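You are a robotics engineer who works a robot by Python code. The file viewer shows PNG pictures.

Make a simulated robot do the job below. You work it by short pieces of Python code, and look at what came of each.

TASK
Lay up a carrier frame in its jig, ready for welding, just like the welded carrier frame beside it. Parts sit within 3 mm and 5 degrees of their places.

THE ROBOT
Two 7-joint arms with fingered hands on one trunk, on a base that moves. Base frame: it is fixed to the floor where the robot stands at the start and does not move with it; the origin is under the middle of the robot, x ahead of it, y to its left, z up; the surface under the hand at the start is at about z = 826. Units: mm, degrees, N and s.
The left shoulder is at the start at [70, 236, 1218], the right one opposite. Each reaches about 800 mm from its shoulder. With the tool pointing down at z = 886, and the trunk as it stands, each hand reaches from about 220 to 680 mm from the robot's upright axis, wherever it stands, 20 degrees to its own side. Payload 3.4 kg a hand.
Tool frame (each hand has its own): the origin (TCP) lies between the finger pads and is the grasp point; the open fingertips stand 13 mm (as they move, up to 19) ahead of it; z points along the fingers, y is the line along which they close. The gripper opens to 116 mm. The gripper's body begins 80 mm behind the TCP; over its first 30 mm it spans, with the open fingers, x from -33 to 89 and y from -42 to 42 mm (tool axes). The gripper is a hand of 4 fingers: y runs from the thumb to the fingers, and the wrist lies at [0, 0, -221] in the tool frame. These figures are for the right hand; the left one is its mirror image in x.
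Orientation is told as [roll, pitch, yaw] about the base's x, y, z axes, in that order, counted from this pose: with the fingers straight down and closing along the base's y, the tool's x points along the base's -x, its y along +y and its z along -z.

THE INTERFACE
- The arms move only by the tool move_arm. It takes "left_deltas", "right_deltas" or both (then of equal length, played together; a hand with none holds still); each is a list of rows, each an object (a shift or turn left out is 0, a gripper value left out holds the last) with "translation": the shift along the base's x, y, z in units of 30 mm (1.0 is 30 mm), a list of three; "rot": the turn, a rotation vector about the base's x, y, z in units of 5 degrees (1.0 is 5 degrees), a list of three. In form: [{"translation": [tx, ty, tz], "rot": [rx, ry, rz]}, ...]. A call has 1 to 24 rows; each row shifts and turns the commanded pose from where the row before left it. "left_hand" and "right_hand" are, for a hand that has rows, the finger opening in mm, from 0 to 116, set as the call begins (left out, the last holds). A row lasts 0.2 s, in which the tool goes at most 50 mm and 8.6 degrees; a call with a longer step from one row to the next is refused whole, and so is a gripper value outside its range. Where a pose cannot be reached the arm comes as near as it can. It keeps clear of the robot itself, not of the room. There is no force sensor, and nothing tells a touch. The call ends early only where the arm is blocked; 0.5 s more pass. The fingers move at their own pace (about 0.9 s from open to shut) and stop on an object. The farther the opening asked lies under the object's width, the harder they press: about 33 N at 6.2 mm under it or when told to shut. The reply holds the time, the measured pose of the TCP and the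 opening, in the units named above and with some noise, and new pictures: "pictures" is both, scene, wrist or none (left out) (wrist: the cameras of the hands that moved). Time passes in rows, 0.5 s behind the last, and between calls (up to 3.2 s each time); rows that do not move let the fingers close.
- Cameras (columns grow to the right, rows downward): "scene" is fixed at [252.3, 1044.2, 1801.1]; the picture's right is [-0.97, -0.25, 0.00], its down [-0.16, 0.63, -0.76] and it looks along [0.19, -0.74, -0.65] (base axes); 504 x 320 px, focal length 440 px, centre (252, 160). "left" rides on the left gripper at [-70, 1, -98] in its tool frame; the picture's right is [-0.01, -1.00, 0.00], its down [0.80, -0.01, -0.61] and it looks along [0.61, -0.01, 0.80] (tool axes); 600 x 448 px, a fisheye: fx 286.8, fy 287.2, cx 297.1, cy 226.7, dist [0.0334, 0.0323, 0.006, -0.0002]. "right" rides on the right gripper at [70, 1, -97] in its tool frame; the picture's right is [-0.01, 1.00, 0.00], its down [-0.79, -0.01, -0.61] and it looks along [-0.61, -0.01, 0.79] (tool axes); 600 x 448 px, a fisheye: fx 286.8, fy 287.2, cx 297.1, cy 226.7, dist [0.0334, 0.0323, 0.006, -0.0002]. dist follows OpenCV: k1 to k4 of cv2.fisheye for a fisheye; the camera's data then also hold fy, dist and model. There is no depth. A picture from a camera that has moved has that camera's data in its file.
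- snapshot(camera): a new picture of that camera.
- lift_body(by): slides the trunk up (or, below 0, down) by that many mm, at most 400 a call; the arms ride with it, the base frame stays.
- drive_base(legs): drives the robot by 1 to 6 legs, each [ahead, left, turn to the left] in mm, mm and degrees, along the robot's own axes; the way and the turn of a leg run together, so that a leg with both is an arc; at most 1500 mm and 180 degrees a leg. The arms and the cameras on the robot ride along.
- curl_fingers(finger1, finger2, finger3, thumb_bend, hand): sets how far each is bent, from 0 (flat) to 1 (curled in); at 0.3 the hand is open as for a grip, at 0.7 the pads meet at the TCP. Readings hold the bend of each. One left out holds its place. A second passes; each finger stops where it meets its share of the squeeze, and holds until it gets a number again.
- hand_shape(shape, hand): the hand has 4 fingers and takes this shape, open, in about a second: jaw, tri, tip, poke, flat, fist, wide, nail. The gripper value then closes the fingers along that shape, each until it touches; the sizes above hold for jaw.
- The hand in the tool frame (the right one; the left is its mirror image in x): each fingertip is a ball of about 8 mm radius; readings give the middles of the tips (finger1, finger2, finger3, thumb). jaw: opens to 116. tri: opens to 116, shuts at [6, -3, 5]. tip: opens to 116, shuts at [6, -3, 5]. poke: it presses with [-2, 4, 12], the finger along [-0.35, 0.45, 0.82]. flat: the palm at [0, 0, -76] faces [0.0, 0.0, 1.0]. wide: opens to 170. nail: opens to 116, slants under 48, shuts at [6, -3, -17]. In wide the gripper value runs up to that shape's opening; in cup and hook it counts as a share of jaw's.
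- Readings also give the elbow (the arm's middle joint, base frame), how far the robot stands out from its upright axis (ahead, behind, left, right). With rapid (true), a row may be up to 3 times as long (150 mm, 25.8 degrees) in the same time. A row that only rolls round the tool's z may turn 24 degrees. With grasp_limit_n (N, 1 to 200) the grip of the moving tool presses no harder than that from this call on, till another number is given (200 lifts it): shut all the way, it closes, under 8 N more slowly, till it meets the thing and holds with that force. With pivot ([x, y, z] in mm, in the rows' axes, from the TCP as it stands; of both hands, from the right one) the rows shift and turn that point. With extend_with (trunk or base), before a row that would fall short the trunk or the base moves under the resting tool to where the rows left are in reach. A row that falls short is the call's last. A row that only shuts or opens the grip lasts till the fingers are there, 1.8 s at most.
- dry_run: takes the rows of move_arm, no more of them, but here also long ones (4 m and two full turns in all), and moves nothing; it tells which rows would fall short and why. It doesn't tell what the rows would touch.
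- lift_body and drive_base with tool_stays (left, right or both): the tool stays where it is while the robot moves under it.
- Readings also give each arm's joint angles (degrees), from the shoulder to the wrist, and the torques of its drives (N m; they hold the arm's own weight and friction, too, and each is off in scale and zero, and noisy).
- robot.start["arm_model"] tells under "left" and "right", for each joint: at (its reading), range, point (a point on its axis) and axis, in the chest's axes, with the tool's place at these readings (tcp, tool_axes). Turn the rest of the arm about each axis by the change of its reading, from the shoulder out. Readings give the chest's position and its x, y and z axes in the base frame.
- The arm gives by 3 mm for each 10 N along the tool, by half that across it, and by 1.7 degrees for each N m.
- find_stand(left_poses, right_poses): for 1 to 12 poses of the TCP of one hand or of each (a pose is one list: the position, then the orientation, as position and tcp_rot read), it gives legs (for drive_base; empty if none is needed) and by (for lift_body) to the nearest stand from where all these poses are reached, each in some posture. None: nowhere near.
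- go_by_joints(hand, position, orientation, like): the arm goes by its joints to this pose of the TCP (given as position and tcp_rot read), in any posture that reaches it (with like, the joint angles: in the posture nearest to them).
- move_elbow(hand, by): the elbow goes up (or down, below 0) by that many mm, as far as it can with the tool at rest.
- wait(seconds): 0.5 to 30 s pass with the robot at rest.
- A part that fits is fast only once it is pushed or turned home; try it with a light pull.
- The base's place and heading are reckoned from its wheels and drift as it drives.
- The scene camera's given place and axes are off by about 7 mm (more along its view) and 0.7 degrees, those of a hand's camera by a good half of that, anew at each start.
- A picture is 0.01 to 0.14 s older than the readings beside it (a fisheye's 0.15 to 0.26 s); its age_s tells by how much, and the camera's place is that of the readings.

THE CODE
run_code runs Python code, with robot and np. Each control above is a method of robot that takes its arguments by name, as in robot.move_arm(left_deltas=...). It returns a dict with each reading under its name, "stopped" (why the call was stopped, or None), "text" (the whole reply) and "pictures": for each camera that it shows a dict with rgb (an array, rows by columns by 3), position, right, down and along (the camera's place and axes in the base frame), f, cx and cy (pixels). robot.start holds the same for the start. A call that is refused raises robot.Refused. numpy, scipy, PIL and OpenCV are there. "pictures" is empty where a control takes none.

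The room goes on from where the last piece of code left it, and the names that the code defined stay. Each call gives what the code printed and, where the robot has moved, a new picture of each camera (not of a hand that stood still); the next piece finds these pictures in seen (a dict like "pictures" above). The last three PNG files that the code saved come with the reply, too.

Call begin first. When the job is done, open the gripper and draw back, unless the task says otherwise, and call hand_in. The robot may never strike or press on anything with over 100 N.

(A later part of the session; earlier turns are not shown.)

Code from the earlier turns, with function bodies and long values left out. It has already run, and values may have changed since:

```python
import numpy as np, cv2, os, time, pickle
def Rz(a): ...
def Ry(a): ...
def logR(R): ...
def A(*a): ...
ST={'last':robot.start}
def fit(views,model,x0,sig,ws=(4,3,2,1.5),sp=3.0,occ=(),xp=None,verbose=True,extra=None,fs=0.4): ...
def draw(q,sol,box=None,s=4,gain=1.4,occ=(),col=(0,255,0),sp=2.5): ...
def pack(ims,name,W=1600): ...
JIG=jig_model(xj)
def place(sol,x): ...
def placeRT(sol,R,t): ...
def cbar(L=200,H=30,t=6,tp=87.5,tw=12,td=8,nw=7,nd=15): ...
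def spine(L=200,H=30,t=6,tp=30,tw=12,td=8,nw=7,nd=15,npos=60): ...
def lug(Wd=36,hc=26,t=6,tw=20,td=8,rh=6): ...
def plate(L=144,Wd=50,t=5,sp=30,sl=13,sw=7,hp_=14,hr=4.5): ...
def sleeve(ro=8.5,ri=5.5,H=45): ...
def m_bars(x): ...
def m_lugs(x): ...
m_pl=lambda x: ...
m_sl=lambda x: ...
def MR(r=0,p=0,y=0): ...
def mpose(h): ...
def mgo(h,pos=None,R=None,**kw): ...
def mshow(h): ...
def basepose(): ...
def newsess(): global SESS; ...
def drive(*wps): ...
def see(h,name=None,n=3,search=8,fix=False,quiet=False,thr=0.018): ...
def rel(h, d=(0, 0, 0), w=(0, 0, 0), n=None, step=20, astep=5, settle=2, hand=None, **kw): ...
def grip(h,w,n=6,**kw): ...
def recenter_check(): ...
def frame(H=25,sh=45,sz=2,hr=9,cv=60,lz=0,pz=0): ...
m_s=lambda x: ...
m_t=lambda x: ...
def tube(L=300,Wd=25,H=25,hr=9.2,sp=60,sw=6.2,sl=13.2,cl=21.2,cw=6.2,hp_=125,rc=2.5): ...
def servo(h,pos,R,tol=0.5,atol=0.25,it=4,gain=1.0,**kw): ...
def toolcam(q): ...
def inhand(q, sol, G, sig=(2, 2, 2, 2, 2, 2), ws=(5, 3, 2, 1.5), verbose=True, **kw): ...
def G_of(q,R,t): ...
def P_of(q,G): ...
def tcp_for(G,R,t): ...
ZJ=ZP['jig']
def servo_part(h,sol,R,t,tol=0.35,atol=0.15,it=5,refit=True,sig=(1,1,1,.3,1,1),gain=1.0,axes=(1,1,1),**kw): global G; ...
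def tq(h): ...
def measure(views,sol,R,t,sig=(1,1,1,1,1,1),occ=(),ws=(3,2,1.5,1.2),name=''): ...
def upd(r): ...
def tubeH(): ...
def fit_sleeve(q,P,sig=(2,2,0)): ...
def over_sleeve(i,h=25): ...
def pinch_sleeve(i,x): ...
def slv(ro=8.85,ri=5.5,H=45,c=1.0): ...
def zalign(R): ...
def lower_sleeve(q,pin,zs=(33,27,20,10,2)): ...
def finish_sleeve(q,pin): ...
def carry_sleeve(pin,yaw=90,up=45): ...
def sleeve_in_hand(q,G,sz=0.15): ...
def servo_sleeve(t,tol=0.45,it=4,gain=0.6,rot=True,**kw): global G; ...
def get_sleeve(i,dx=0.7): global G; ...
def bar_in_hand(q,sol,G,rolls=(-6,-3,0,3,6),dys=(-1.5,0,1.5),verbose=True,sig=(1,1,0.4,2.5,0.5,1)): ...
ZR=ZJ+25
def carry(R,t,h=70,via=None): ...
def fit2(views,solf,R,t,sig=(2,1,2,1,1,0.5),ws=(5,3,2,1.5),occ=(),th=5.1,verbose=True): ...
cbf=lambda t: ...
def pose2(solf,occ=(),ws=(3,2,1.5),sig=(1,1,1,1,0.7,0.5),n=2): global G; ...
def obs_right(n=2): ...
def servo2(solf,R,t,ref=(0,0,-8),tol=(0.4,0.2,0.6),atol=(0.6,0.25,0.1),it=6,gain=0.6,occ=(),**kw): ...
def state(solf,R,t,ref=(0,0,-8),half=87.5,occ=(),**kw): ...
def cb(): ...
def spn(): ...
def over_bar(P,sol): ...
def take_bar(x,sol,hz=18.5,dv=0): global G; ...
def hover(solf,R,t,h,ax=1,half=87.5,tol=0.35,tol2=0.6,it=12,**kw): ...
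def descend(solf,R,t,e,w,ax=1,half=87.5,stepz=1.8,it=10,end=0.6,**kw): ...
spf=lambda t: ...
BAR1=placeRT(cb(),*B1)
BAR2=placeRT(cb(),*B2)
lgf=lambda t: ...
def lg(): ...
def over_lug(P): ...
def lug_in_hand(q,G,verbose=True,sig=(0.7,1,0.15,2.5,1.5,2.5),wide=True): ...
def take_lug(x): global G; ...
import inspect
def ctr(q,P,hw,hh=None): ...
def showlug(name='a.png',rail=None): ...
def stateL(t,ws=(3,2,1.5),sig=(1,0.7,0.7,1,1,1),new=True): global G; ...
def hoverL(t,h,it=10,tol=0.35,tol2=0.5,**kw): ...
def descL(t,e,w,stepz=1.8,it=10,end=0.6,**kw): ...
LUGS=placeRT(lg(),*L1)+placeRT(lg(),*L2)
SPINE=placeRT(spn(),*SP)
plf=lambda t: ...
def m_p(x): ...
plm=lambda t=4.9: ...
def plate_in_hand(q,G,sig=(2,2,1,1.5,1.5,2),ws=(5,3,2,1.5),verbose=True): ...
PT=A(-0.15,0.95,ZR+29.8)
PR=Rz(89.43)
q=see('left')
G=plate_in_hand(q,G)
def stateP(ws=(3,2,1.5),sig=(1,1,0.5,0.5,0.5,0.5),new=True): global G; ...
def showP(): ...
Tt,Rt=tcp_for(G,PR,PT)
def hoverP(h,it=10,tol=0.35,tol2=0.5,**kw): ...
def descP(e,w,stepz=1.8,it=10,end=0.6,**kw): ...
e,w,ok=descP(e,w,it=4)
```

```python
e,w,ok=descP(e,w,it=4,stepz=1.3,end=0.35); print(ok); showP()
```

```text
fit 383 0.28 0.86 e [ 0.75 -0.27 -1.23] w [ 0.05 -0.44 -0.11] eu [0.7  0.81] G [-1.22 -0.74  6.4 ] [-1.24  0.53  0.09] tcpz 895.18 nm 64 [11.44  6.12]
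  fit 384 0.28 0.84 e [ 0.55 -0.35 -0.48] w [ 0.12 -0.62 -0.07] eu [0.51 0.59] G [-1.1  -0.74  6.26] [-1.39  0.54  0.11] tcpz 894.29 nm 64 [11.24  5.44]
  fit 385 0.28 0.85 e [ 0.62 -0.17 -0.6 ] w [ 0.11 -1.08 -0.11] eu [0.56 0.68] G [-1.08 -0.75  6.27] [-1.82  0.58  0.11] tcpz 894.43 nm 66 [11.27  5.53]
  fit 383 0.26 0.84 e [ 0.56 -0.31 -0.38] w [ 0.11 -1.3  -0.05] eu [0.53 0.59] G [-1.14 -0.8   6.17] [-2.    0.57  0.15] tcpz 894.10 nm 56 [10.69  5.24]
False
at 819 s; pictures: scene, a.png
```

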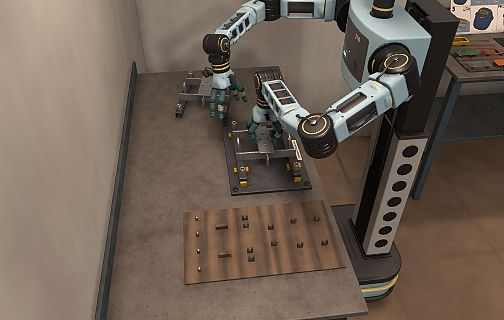

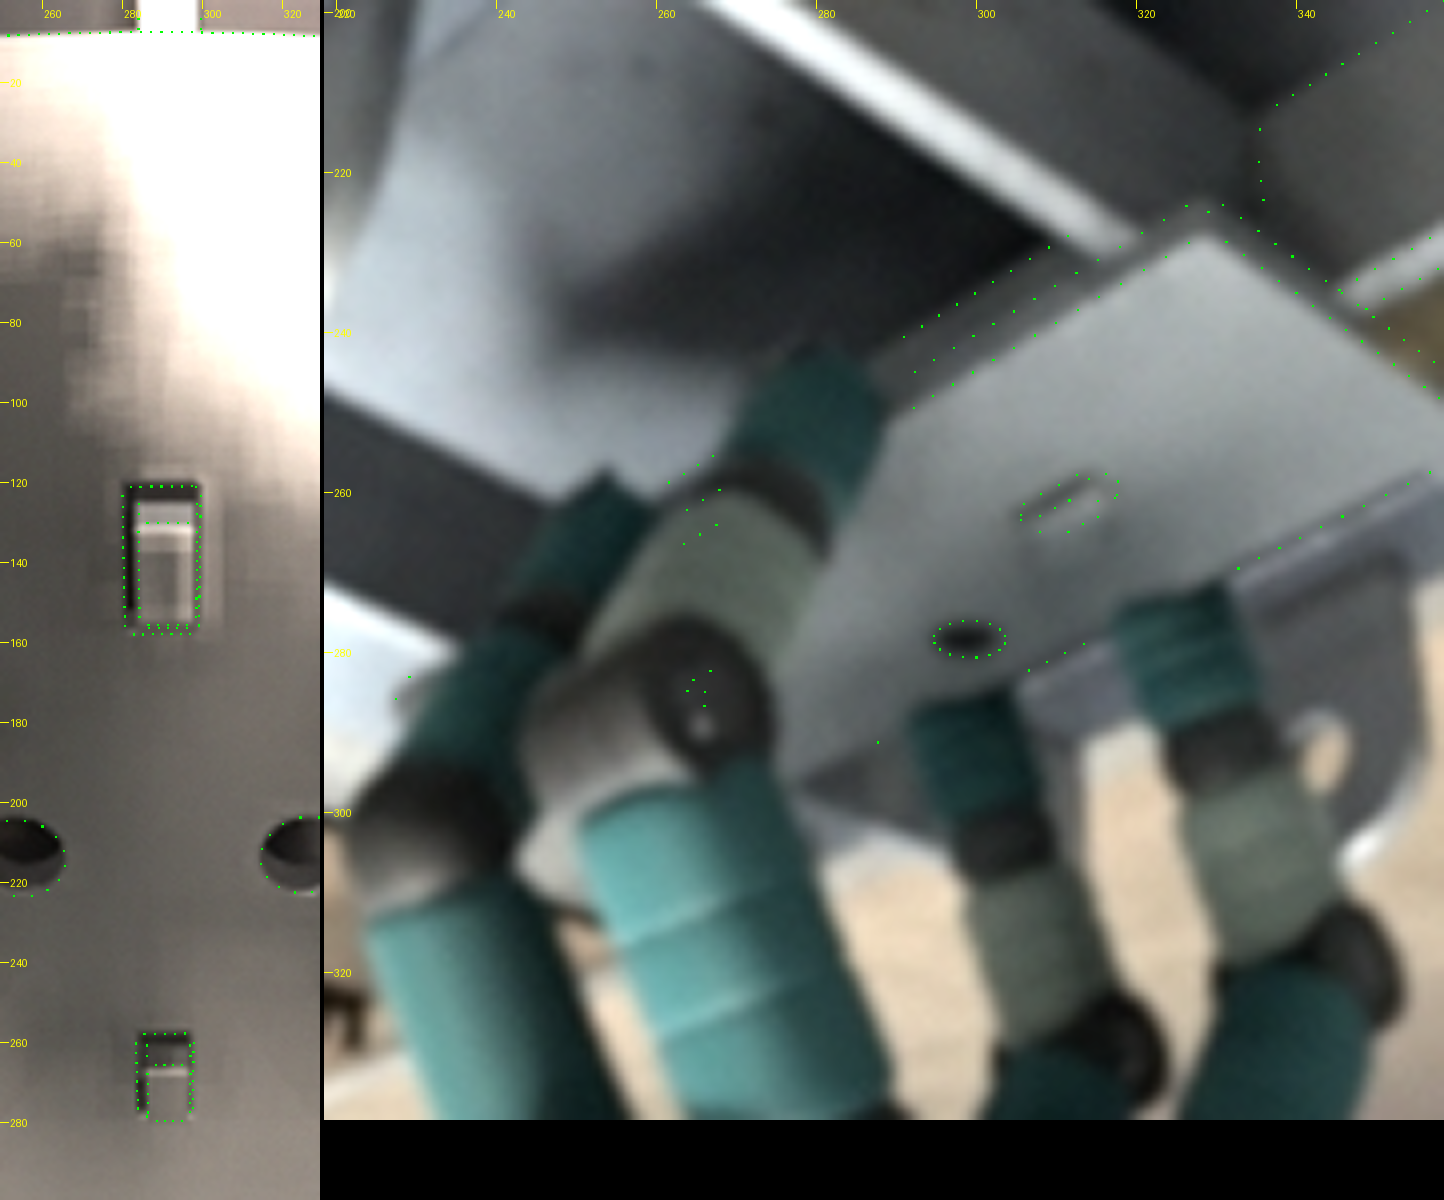

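```python
grip('left',62,n=6)
rel('left',(0,0,14),step=3,settle=1)
rel('left',(0,0,46),step=10,settle=3)
q=see('left'); qr=see('right')
PL=measure([q,qr],plm(),PR,PT,sig=(1,1,1,1,1,1),occ=LUGS,ws=(4,2.5,1.5),name='PL'); print(PL[1])
sol=placeRT(plm(),*PL)
pack([draw(q,sol,box=(220,0,360,220),s=4,gain=1.5),draw(qr,sol,box=ctr(qr,A(0,0,890),75,60),s=7,gain=2)],'a.png')
```

```text
grip left 61.4 [[-19.9, 39.2, 4.2], [19.2, 39.1, 4.5], [18.2, -38.8, 4.3], [-17.9, -39.0, 4.4]]
  see left None m 119/184 rms 0.16 tcp [  0.27  -1.2  952.82] [-0.82 -0.4  89.61] d [ 0.3 -0.2 -0.7] sd [0.14 0.17 0.15]
  see right None m 118/220 rms 0.20 tcp [ 104.89 -111.95  955.07] [  0.09 -12.2  134.97] d [ 0.  -0.7  0.1] sd [0.17 0.15 0.09]
PL n=472 med=0.20 in=0.91 off [-0.42  0.49 -0.05] rot [0.05 0.51 0.07] sd [0.03 0.05 0.07 0.08 0.19 0.04]
[ -0.57   1.44 887.52]
at 824 s; pictures: scene, left, a.png
```

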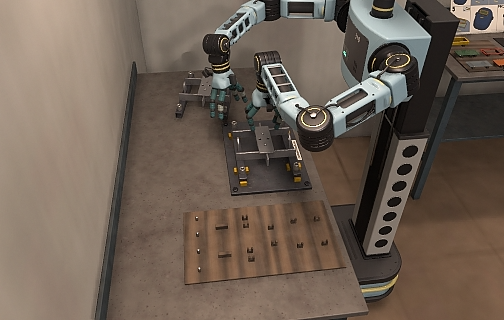

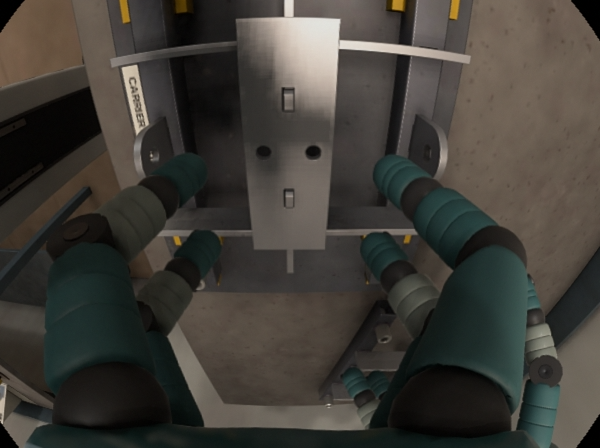

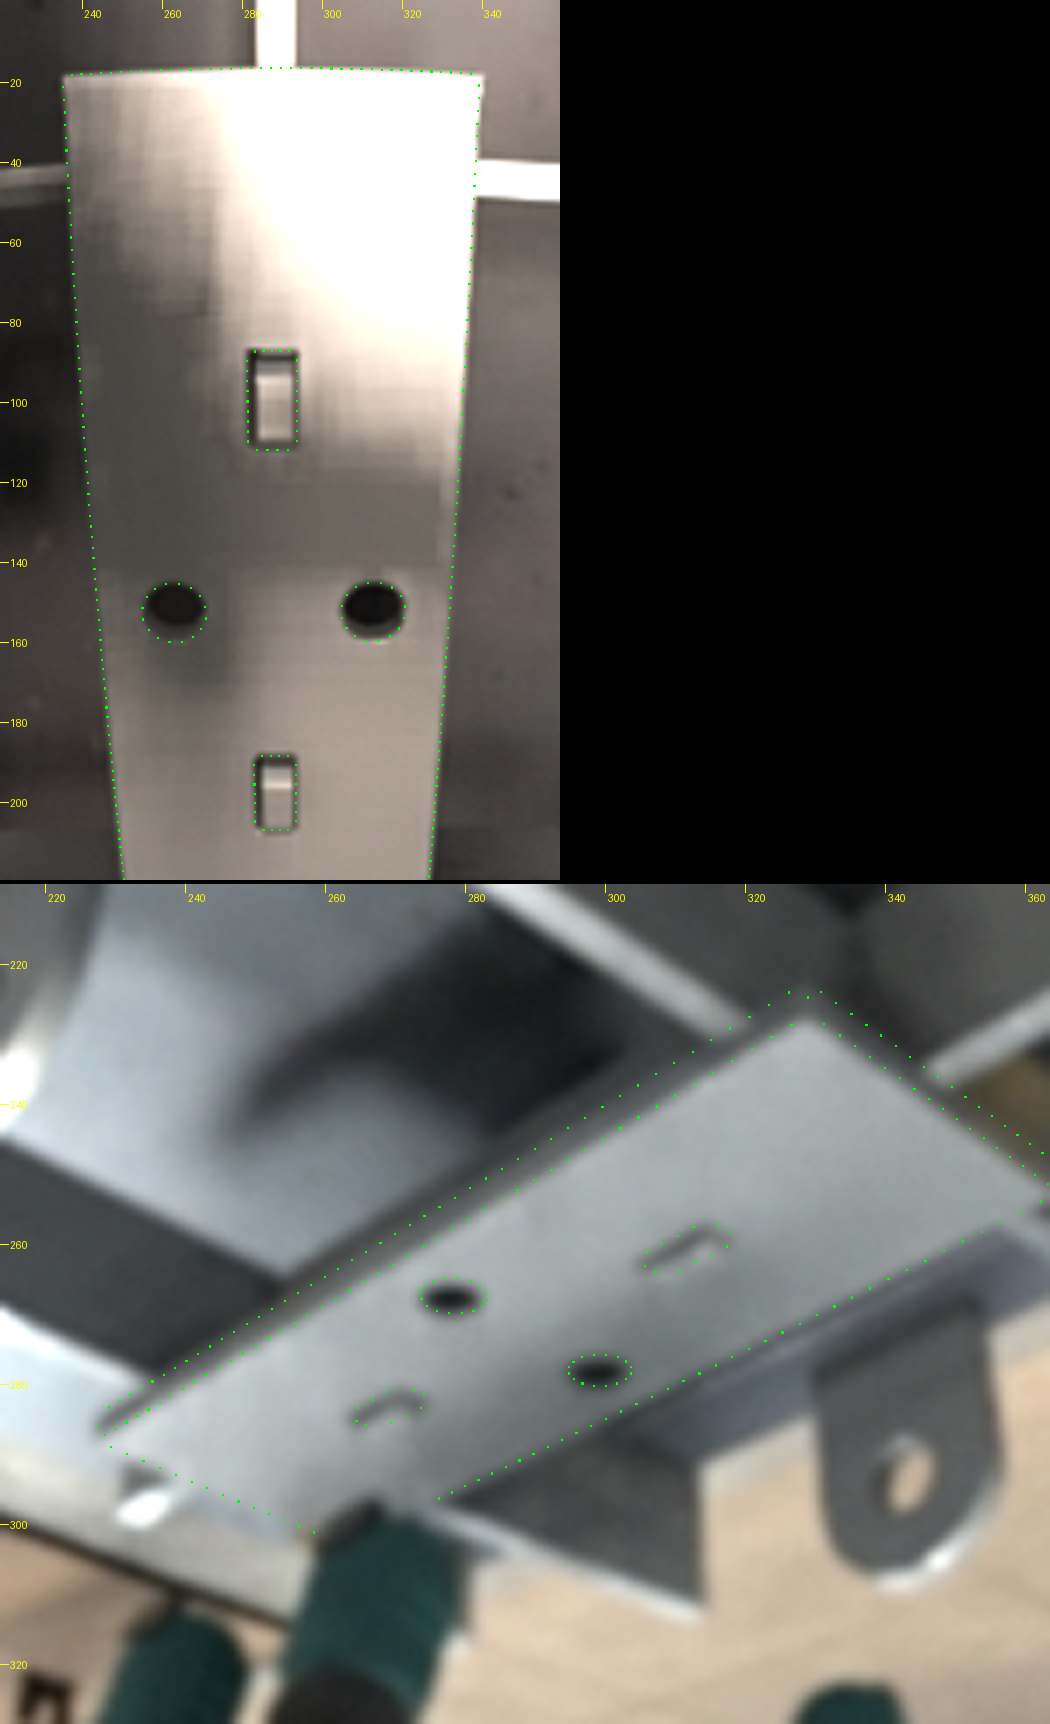

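```python
FV=[]
mgo('left',A(0,0,990),step=15,settle=0,hand=116)
mgo('left',A(0,160,990),MR(0,-10,90),step=25,settle=1)
for pos,R in [((105,-110,965),MR(0,-12,135)),((0,-120,975),MR(0,-8,90)),((-110,-110,970),MR(0,-12,45))]:
    mgo('right',A(*pos),R,step=25,settle=3); FV.append(see('right'))
mgo('right',A(-40,-300,1020),MR(0,-8,60),step=30,settle=0)
for pos,R in [((0,110,985),MR(0,0,90)),((60,0,990),MR(0,0,90)),((-60,0,990),MR(0,0,90)),((0,-70,985),MR(0,0,90))]:
    mgo('left',A(*pos),R,step=25,settle=3); FV.append(see('left'))
FM=place(frame(),[0,0,ZJ,0])
pack([draw(v,FM,box=(60,0,540,380),s=1,gain=1.5,sp=4) for v in FV],'a.png')
```

```text
see right None m 129/227 rms 0.20 tcp [ 102.87 -110.48  965.34] [  0.25 -11.48 134.91] d [ 0.4 -0.6 -0.8] sd [0.16 0.15 0.08]
  see right None m 63/146 rms 0.18 tcp [   2.14 -123.05  974.16] [-0.31 -8.01 90.18] d [ 0.4 -0.1 -0.8] sd [0.23 0.26 0.26]
  see right None m 52/168 rms 0.16 tcp [-107.28 -108.99  967.32] [ -0.05 -12.08  44.82] d [ 1.4 -0.3 -0.5] sd [0.31 0.3  0.3 ]
Traceback (most recent call last):
  File "code130", line 6, in <module>
    mgo('right',A(-40,-300,1020),MR(0,-8,60),step=30,settle=0)
    ~~~^^^^^^^^^^^^^^^^^^^^^^^^^^^^^^^^^^^^^^^^^^^^^^^^^^^^^^^
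RuntimeError: DRY: right hand would fall short: row 1, 3 (row 1: joint 4 at its end (1 is at the shoulder); short by 20.0 mm and 1.0 degrees; another posture of the arm reaches the last pose; with extend_with the robot looks for a place from which the rows are in reach)
right fingertips at the last pose, as now bent (base frame): [[503.0, -417.0, 1013.0], [507.0, -379.0, 1018.0], [638.0, -396.0, 1018.0], [634.0, -433.0, 1012.0]]
at 832 s; pictures: scene, right, left
```

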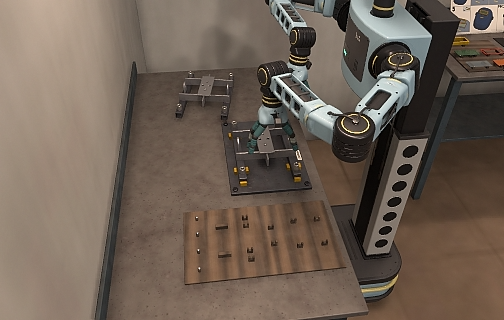

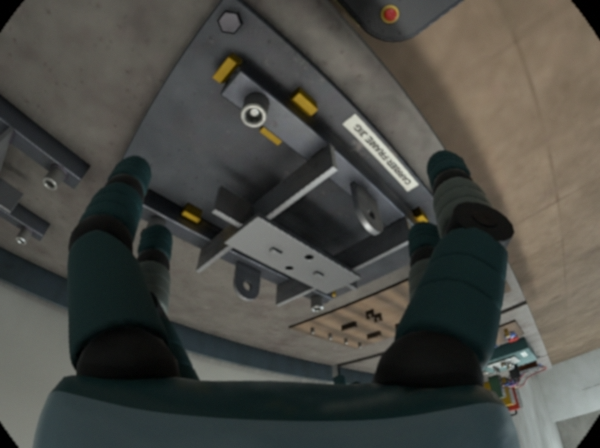

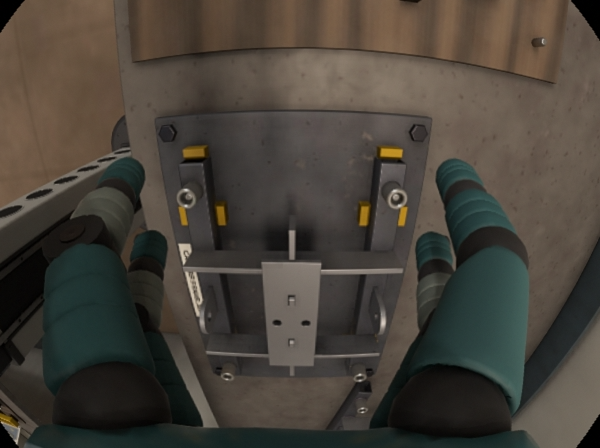

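```python
mgo('right',A(-40,-140,985),MR(0,-8,55),step=25,settle=0)
mgo('right',A(60,-280,1000),MR(0,-8,70),step=30,settle=1)
FV.append(see('left'))
for pos,R in [((0,90,975),MR(0,0,90)),((60,0,985),MR(0,0,90)),((-60,0,985),MR(0,0,90)),((0,-70,985),MR(0,0,90))]:
    mgo('left',A(*pos),R,step=25,settle=3); FV.append(see('left'))
FM=place(frame(),[0,0,ZJ,0])
pack([draw(v,FM,box=(100,0,500,380),s=2,gain=1.5,sp=4) for v in FV[:4]],'a.png')
pack([draw(v,FM,box=(100,0,500,380),s=2,gain=1.5,sp=4) for v in FV[4:]],'b.png')
```

```text
see left None m 110/183 rms 0.16 tcp [  1.9  160.21 989.16] [ 0.14 -9.82 89.74] d [-0.3 -0.7  0. ] sd [0.18 0.22 0.14]
  see left None m 114/222 rms 0.15 tcp [ -2.48  87.71 976.7 ] [ 0.26 -0.02 90.13] d [0.7 0.6 0.3] sd [0.15 0.18 0.14]
  see left None m 149/252 rms 0.19 tcp [ 60.46   0.43 982.52] [-0.04 -0.48 90.12] d [ 0.5 -0.3  0.1] sd [0.15 0.17 0.13]
  see left None m 98/155 rms 0.17 tcp [-58.43  -0.67 987.37] [-0.26  0.22 89.7 ] d [-0.  -0.3 -0.3] sd [0.24 0.24 0.2 ]
  see left None m 143/184 rms 0.15 tcp [ -3.79 -72.39 983.32] [-0.08 -0.1  90.15] d [ 0.3 -0.1 -0.1] sd [0.15 0.19 0.14]
at 842 s; pictures: scene, right, left
```

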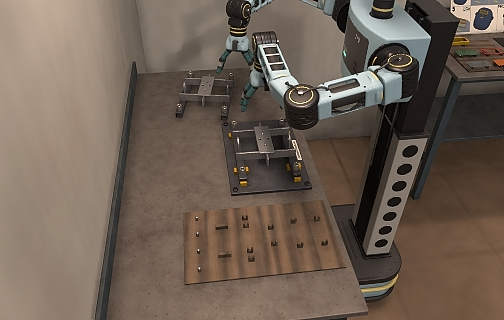

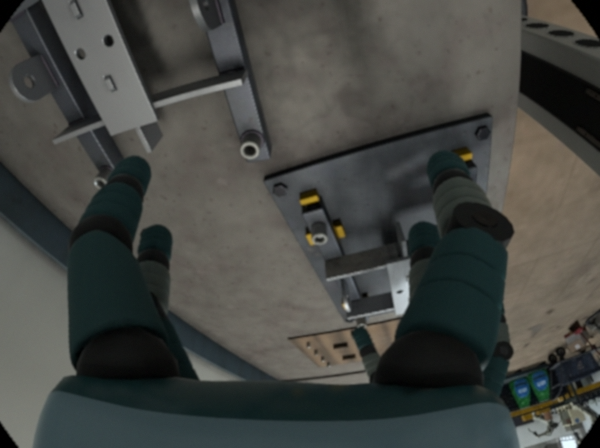

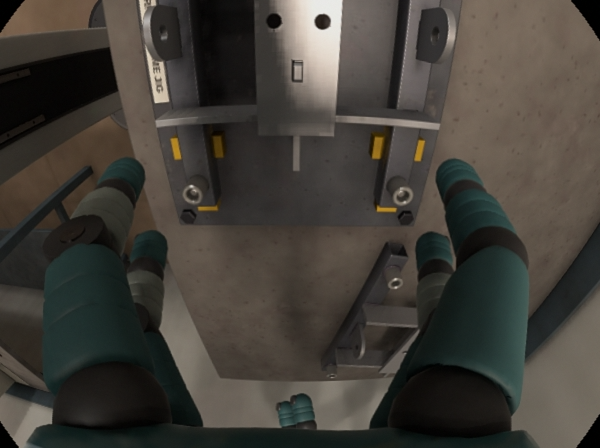

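```python
import os; print(os.getcwd(),[(f,os.path.getsize(f)) for f in ('a.png','b.png') if os.path.exists(f)])
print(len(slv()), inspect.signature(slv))
parts={'rail far':(tubeH(),Rz(90),A(87.5,0,ZJ)),'rail near':(tubeH(),Rz(90),A(-87.5,0,ZJ)),
'bar +':(cb(),Rz(0),A(0,60,ZR)),'bar -':(cb(),Rz(0),A(0,-60,ZR)),'spine':(spn(),Rz(90),A(0,0,ZR)),
'lug far':(lg(),Rz(90),A(87.5,0,ZR)),'lug near':(lg(),Rz(90),A(-87.5,0,ZR)),'plate':(plm(),Rz(90),A(0,0,ZR+30))}
for su in (-1,1):
    for sv in (-1,1): parts['sleeve %+d %+d'%(su,sv)]=(sleeve(8.6,5.6,45),Rz(0),A(su*87.5,sv*125,ZJ+2))
def check(parts,views,occ0=()):
    out={}
    for k,(s,R,t) in parts.items():
        occ=list(occ0)+sum([placeRT(*v) for kk,v in parts.items() if kk!=k],[])
        sig=(1.5,1.5,1.5,1.5,1.5,0 if 'sleeve' in k else 1.5)
        out[k]=measure(views,s,R,t,sig=sig,occ=occ,ws=(4,2.5,1.5,1.2),name='%-13s'%k)
    return out
FIN=check(parts,FV,JIG)
```

```text
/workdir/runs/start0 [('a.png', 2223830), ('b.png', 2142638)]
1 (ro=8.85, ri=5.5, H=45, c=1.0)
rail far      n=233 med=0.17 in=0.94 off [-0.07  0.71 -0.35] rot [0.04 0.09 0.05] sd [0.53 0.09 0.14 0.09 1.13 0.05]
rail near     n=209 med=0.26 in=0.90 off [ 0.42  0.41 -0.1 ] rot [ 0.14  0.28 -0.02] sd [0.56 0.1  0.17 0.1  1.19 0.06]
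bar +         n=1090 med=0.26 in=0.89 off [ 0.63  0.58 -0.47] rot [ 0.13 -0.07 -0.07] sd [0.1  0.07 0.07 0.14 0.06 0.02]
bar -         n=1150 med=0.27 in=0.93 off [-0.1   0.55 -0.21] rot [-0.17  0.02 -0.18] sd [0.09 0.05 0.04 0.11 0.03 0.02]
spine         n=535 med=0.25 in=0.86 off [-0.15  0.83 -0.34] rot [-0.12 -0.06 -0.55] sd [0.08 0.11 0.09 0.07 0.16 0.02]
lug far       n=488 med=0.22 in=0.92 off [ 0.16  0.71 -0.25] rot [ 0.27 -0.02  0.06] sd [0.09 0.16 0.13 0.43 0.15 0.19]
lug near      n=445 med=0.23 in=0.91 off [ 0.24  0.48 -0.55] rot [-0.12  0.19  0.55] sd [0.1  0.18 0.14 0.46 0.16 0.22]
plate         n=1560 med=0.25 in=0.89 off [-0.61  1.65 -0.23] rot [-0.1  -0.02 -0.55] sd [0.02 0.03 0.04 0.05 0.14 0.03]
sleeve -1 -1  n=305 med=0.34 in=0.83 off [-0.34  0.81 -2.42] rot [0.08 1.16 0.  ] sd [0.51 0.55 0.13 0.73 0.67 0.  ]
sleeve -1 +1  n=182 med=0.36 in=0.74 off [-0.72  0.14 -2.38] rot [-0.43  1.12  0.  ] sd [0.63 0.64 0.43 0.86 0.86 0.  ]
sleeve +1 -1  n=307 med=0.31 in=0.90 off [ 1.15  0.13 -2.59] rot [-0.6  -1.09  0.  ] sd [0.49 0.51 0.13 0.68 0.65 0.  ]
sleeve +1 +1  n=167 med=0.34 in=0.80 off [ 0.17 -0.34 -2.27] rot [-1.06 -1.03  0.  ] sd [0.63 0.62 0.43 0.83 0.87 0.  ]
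at 842 s; pictures: none, as the robot has not moved
```

```python
mgo('left',A(-20,200,1010),MR(0,0,80),step=30,settle=0)
SV=[]
for pos,R in [((110,-400,985),MR(0,-5,0)),((130,-300,985),MR(0,-5,0)),((130,-480,985),MR(0,-5,10)),((140,-440,975),MR(0,-5,70)),((150,-340,975),MR(0,-5,70))]:
    try:
        mgo('right',A(*pos),R,step=25,settle=3); SV.append(see('right'))
    except RuntimeError as ex: print(str(ex)[:120])
xs=fit(SV,lambda x: place(frame(sz=x[4]),x[:4]),[173.8,-386,820.8,-11.4,0],[2,2,1,1,2],ws=(4,3,2,1.5))
Rs=Rz(xs[3]); ts=xs[:3]
sparts={k:(s,Rs@R,ts+Rs@(t-A(0,0,ZJ))) for k,(s,R,t) in parts.items()}
SFIN=check(sparts,SV)
```

```text
see right None m 33/229 rms 0.16 tcp [ 108.78 -402.67  983.62] [-0.14 -4.86  0.2 ] d [-0.4 -0.3 -0.7] sd [0.34 0.3  0.29]
  see right None m 73/215 rms 0.20 tcp [ 130.29 -300.1   984.17] [ 0.12 -5.1  -0.27] d [ 1.   0.1 -0.8] sd [0.26 0.21 0.18]
  see right None m 29/254 rms 0.18 tcp [ 132.84 -479.35  983.46] [ 0.14 -4.98 10.17] d [ 0.7 -0.6 -0.9] sd [0.42 0.37 0.3 ]
  see right None m 59/218 rms 0.24 tcp [ 139.61 -439.8   974.07] [ 0.22 -5.08 69.76] d [-0.1 -0.1 -0.6] sd [0.25 0.24 0.16]
  see right None m 98/180 rms 0.20 tcp [ 148.36 -339.82  976.82] [-0.25 -5.08 69.87] d [0.1 0.1 0.2] sd [0.16 0.17 0.1 ]
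fit n=5875 med=0.33 in=0.79 x [ 173.85 -386.09  820.66  -11.36   -0.62] sd [0.02 0.02 0.04 0.01 0.17]
rail far      n=128 med=0.29 in=0.79 off [-0.68 -0.98 -0.25] rot [-2.27  0.29 -0.54] sd [0.65 0.2  0.36 0.4  1.29 0.22]
rail near     n=117 med=0.30 in=0.73 off [ 1.12 -1.34 -2.26] rot [ 0.36  0.35 -0.42] sd [0.58 0.21 0.38 0.33 1.29 0.09]
bar +         n=668 med=0.24 in=0.96 off [0.18 0.23 0.06] rot [ 0.79 -0.17  0.06] sd [0.1  0.08 0.1  0.14 0.09 0.05]
bar -         n=652 med=0.21 in=0.94 off [ 0.1   0.17 -0.06] rot [0.4  0.03 0.1 ] sd [0.12 0.06 0.08 0.11 0.08 0.02]
spine         n=335 med=0.28 in=0.87 off [ 0.01 -0.16  0.44] rot [-0.38 -0.8  -0.04] sd [0.14 0.11 0.19 0.13 0.25 0.06]
lug far       n=298 med=0.35 in=0.84 off [-0.97 -0.33 -0.18] rot [ 0.06  0.67 -0.2 ] sd [0.34 0.32 0.41 0.72 0.46 0.66]
lug near      n=265 med=0.32 in=0.84 off [ 0.14 -0.16  0.49] rot [ 0.18 -0.36  0.36] sd [0.14 0.31 0.23 0.79 0.24 0.27]
plate         n=975 med=0.28 in=0.87 off [-0.46  0.01  1.  ] rot [-0.68 -1.71 -0.19] sd [0.05 0.05 0.1  0.12 0.21 0.06]
sleeve -1 -1  n=153 med=0.41 in=0.75 off [ 0.2  -0.01 -1.84] rot [ 0.12 -0.24  0.  ] sd [0.59 0.88 0.36 1.15 0.79 0.  ]
sleeve -1 +1  n=253 med=0.24 in=0.89 off [-0.07 -0.19 -1.51] rot [ 0.11 -0.13  0.  ] sd [0.52 0.82 0.45 1.04 0.73 0.  ]
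sleeve +1 -1  n=145 med=0.40 in=0.74 off [-1.05  0.52 -0.53] rot [-0.36 -1.32  0.  ] sd [0.87 0.67 0.8  0.89 1.02 0.  ]
sleeve +1 +1  n=151 med=0.25 in=0.76 off [-0.45  0.37 -1.33] rot [ 0.02 -0.32  0.  ] sd [0.9  0.72 0.65 1.07 1.14 0.  ]
at 856 s; pictures: scene, right, left
```

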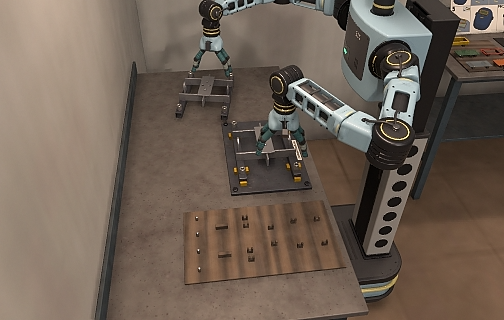

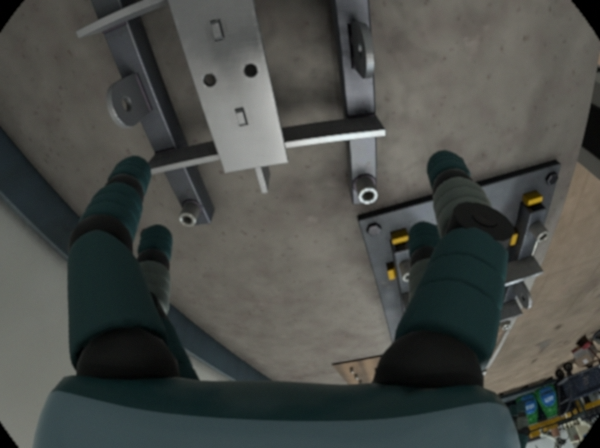

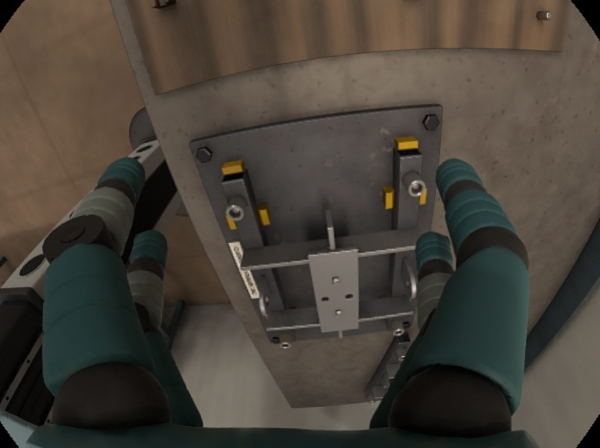

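```python
def slv_h(views,Rf,tf,parts_,occ0=()):
    for su in (-1,1):
        for sv in (-1,1):
            t=tf+Rf@A(su*87.5,sv*125,0); occ=list(occ0)+sum([placeRT(*v) for kk,v in parts_.items() if 'sleeve' not in kk],[])+place(tube(),np.r_[tf+Rf@A(su*87.5,0,0),90+logR(Rf)[2]])
            x=fit(views,lambda x: place(sleeve(x[3],x[4],45),np.r_[x[:3],0]),np.r_[t,8.7,5.6],[1.5,1.5,2,0.5,0.5],occ=occ,ws=(4,2.5,1.5,1.2),verbose=False)
            print(su,sv,'top above frame bottom %.2f'%(x[2]+45-tf[2]),'xy off',x[:2]-t[:2],'r',x[3:],ST['fit'][0],'sd',ST['sd'][:3])
print('sample'); slv_h(SV,Rs,ts,sparts)
print('mine'); slv_h(FV,np.eye(3),A(0,0,ZJ),parts,JIG)
FM=place(frame(sz=0),[0,0,ZJ,0]); SM=place(frame(sz=0),xs[:4])
pack([draw(FV[3],FM,box=(160,120,430,400),s=3,gain=1.6,sp=4),draw(SV[3],SM,box=(110,20,420,320),s=2,gain=1.5,sp=4)],'a.png')
pack([draw(FV[0],FM,box=(150,70,430,340),s=3,gain=1.8,sp=4)],'b.png')
```

```text
sample
-1 -1 top above frame bottom 43.68 xy off [0.02 0.01] r [8.89 5.48] 167 sd [0.09 0.12 0.25]
-1 1 top above frame bottom 45.12 xy off [-0.14 -0.15] r [8.5 5.4] 261 sd [0.13 0.21 0.45]
1 -1 top above frame bottom 44.71 xy off [-0.85  0.4 ] r [8.96 5.16] 154 sd [0.53 0.19 0.81]
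1 1 top above frame bottom 44.11 xy off [-0.31  0.38] r [8.84 4.82] 190 sd [0.37 0.24 0.46]
mine
-1 -1 top above frame bottom 44.41 xy off [0.47 0.63] r [8.78 5.51] 300 sd [0.09 0.1  0.14]
-1 1 top above frame bottom 43.60 xy off [-0.28  0.23] r [8.77 5.57] 168 sd [0.19 0.13 0.4 ]
1 -1 top above frame bottom 44.32 xy off [0.31 0.68] r [8.75 5.58] 303 sd [0.08 0.09 0.13]
1 1 top above frame bottom 44.79 xy off [-0.21  0.21] r [8.39 6.19] 162 sd [0.19 0.12 0.44]
at 856 s; pictures: a.png, b.png
```

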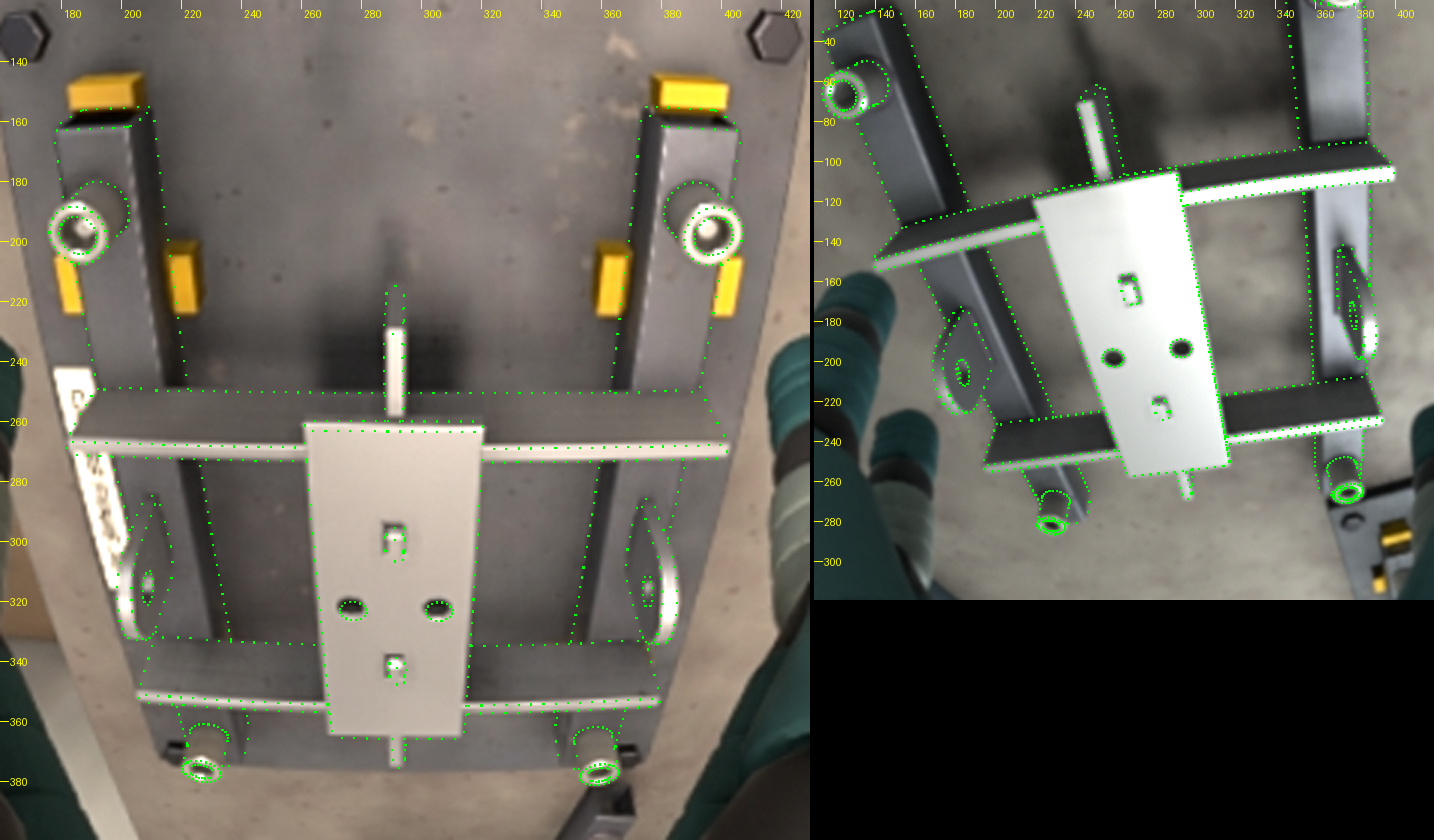

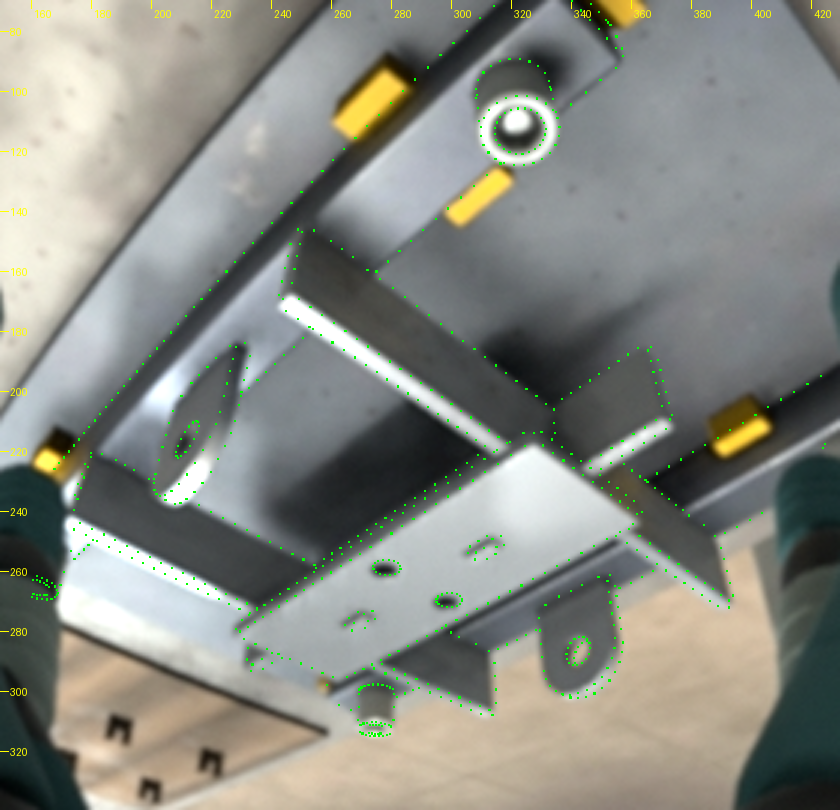

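```python
for h,tgt,R in [('right',A(60,-330,1050),MR(0,0,30)),('left',A(0,270,1050),MR(0,0,60))]:
    p,_=mpose(h)
    mgo(h,A(p[0],p[1],1030),step=20,settle=0,hand=116)
    mgo(h,tgt,R,step=25,settle=2)
    mshow(h)
r=robot.wait(seconds=3)
q=see('left')
PLf=measure([q],plm(),*FIN['plate'],sig=(1,1,0.3,0.5,0.5,1),name='plate again')
s=robot.snapshot(camera='scene'); 
from PIL import Image
im=Image.fromarray(s['pictures']['scene']['rgb'][50:300,160:370]).resize((1050,1250),Image.BICUBIC); im.save('a.png')
```

```text
right t 859.3 map [  61.  -328.1 1048.2] [ 0.  -0.1 30.2] w 115.9 q [96.1, 63.4, -88.8, 105.6, -85.7, 95.5, 102.1]
left t 861.1 map [  -2.7  270.7 1049.4] [ 0.   0.3 59.6] w 115.4 q [72.8, 76.5, -61.8, 120.4, -87.4, 101.8, 13.1]
  see left None m 67/89 rms 0.18 tcp [  -2.34  269.64 1049.52] [ 0.    0.32 59.69] d [ 0.3 -0.4  0.7] sd [0.51 0.54 0.34]
plate again n=121 med=0.19 in=0.89 off [-0.08  0.22  0.07] rot [-0.32  0.07 -0.  ] sd [0.12 0.41 0.27 0.19 0.44 0.18]
at 864 s; pictures: scene, right, left, a.png
```

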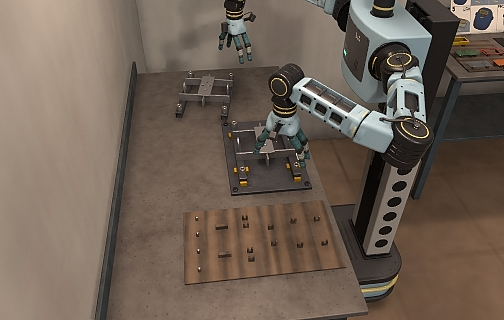

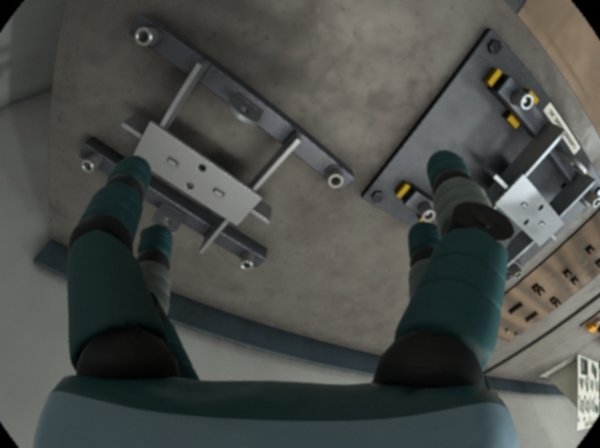

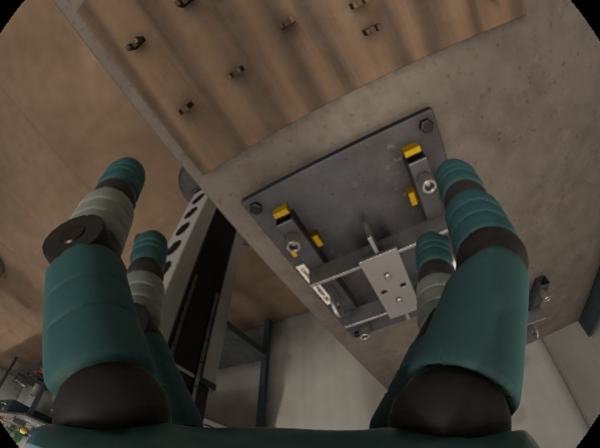

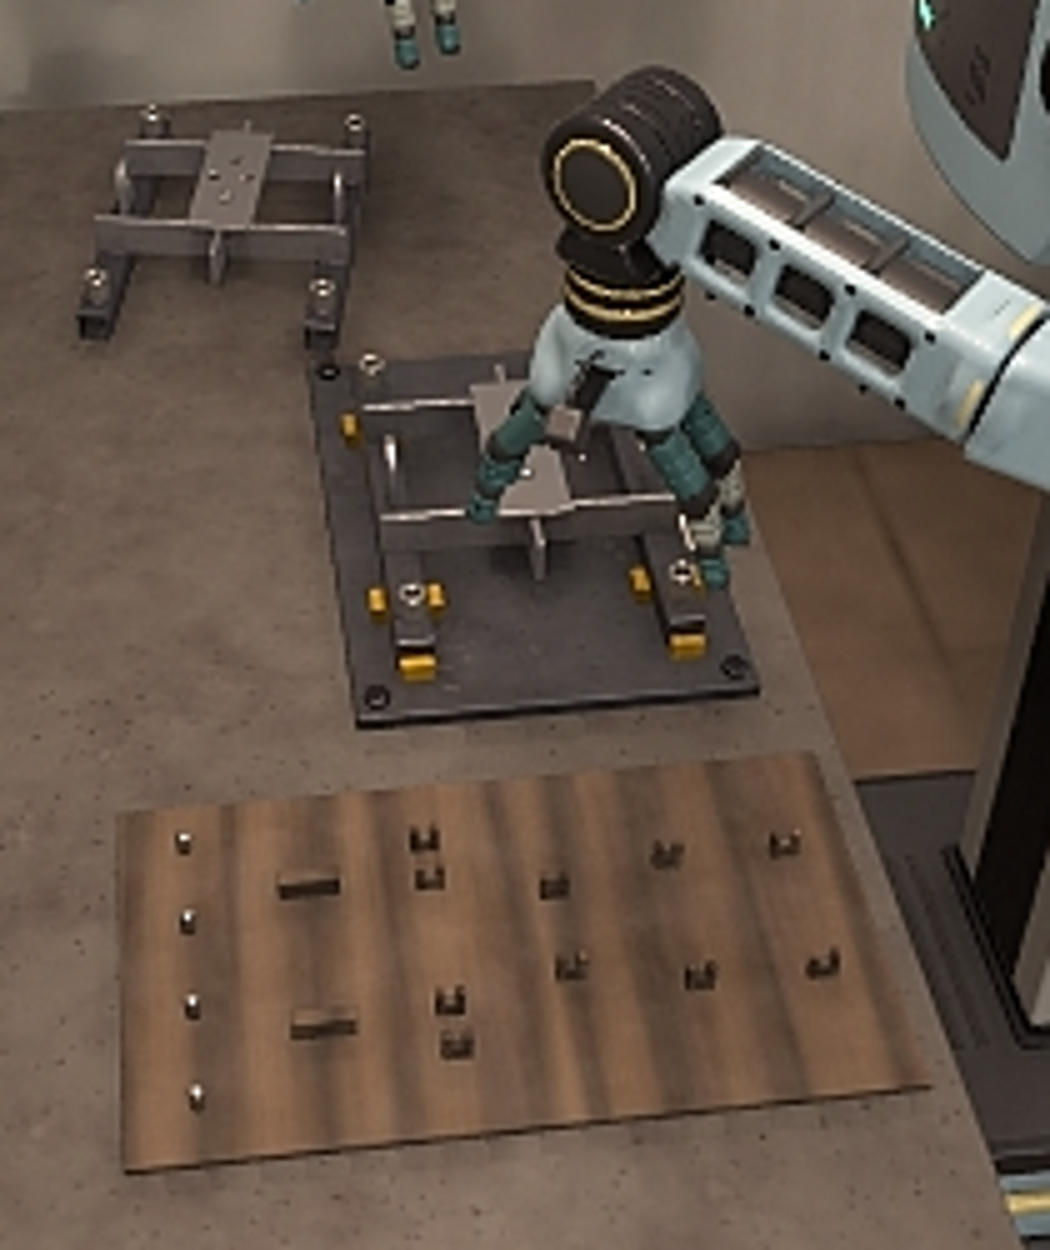

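Request:
hand_in()

```text
Handed in.
```

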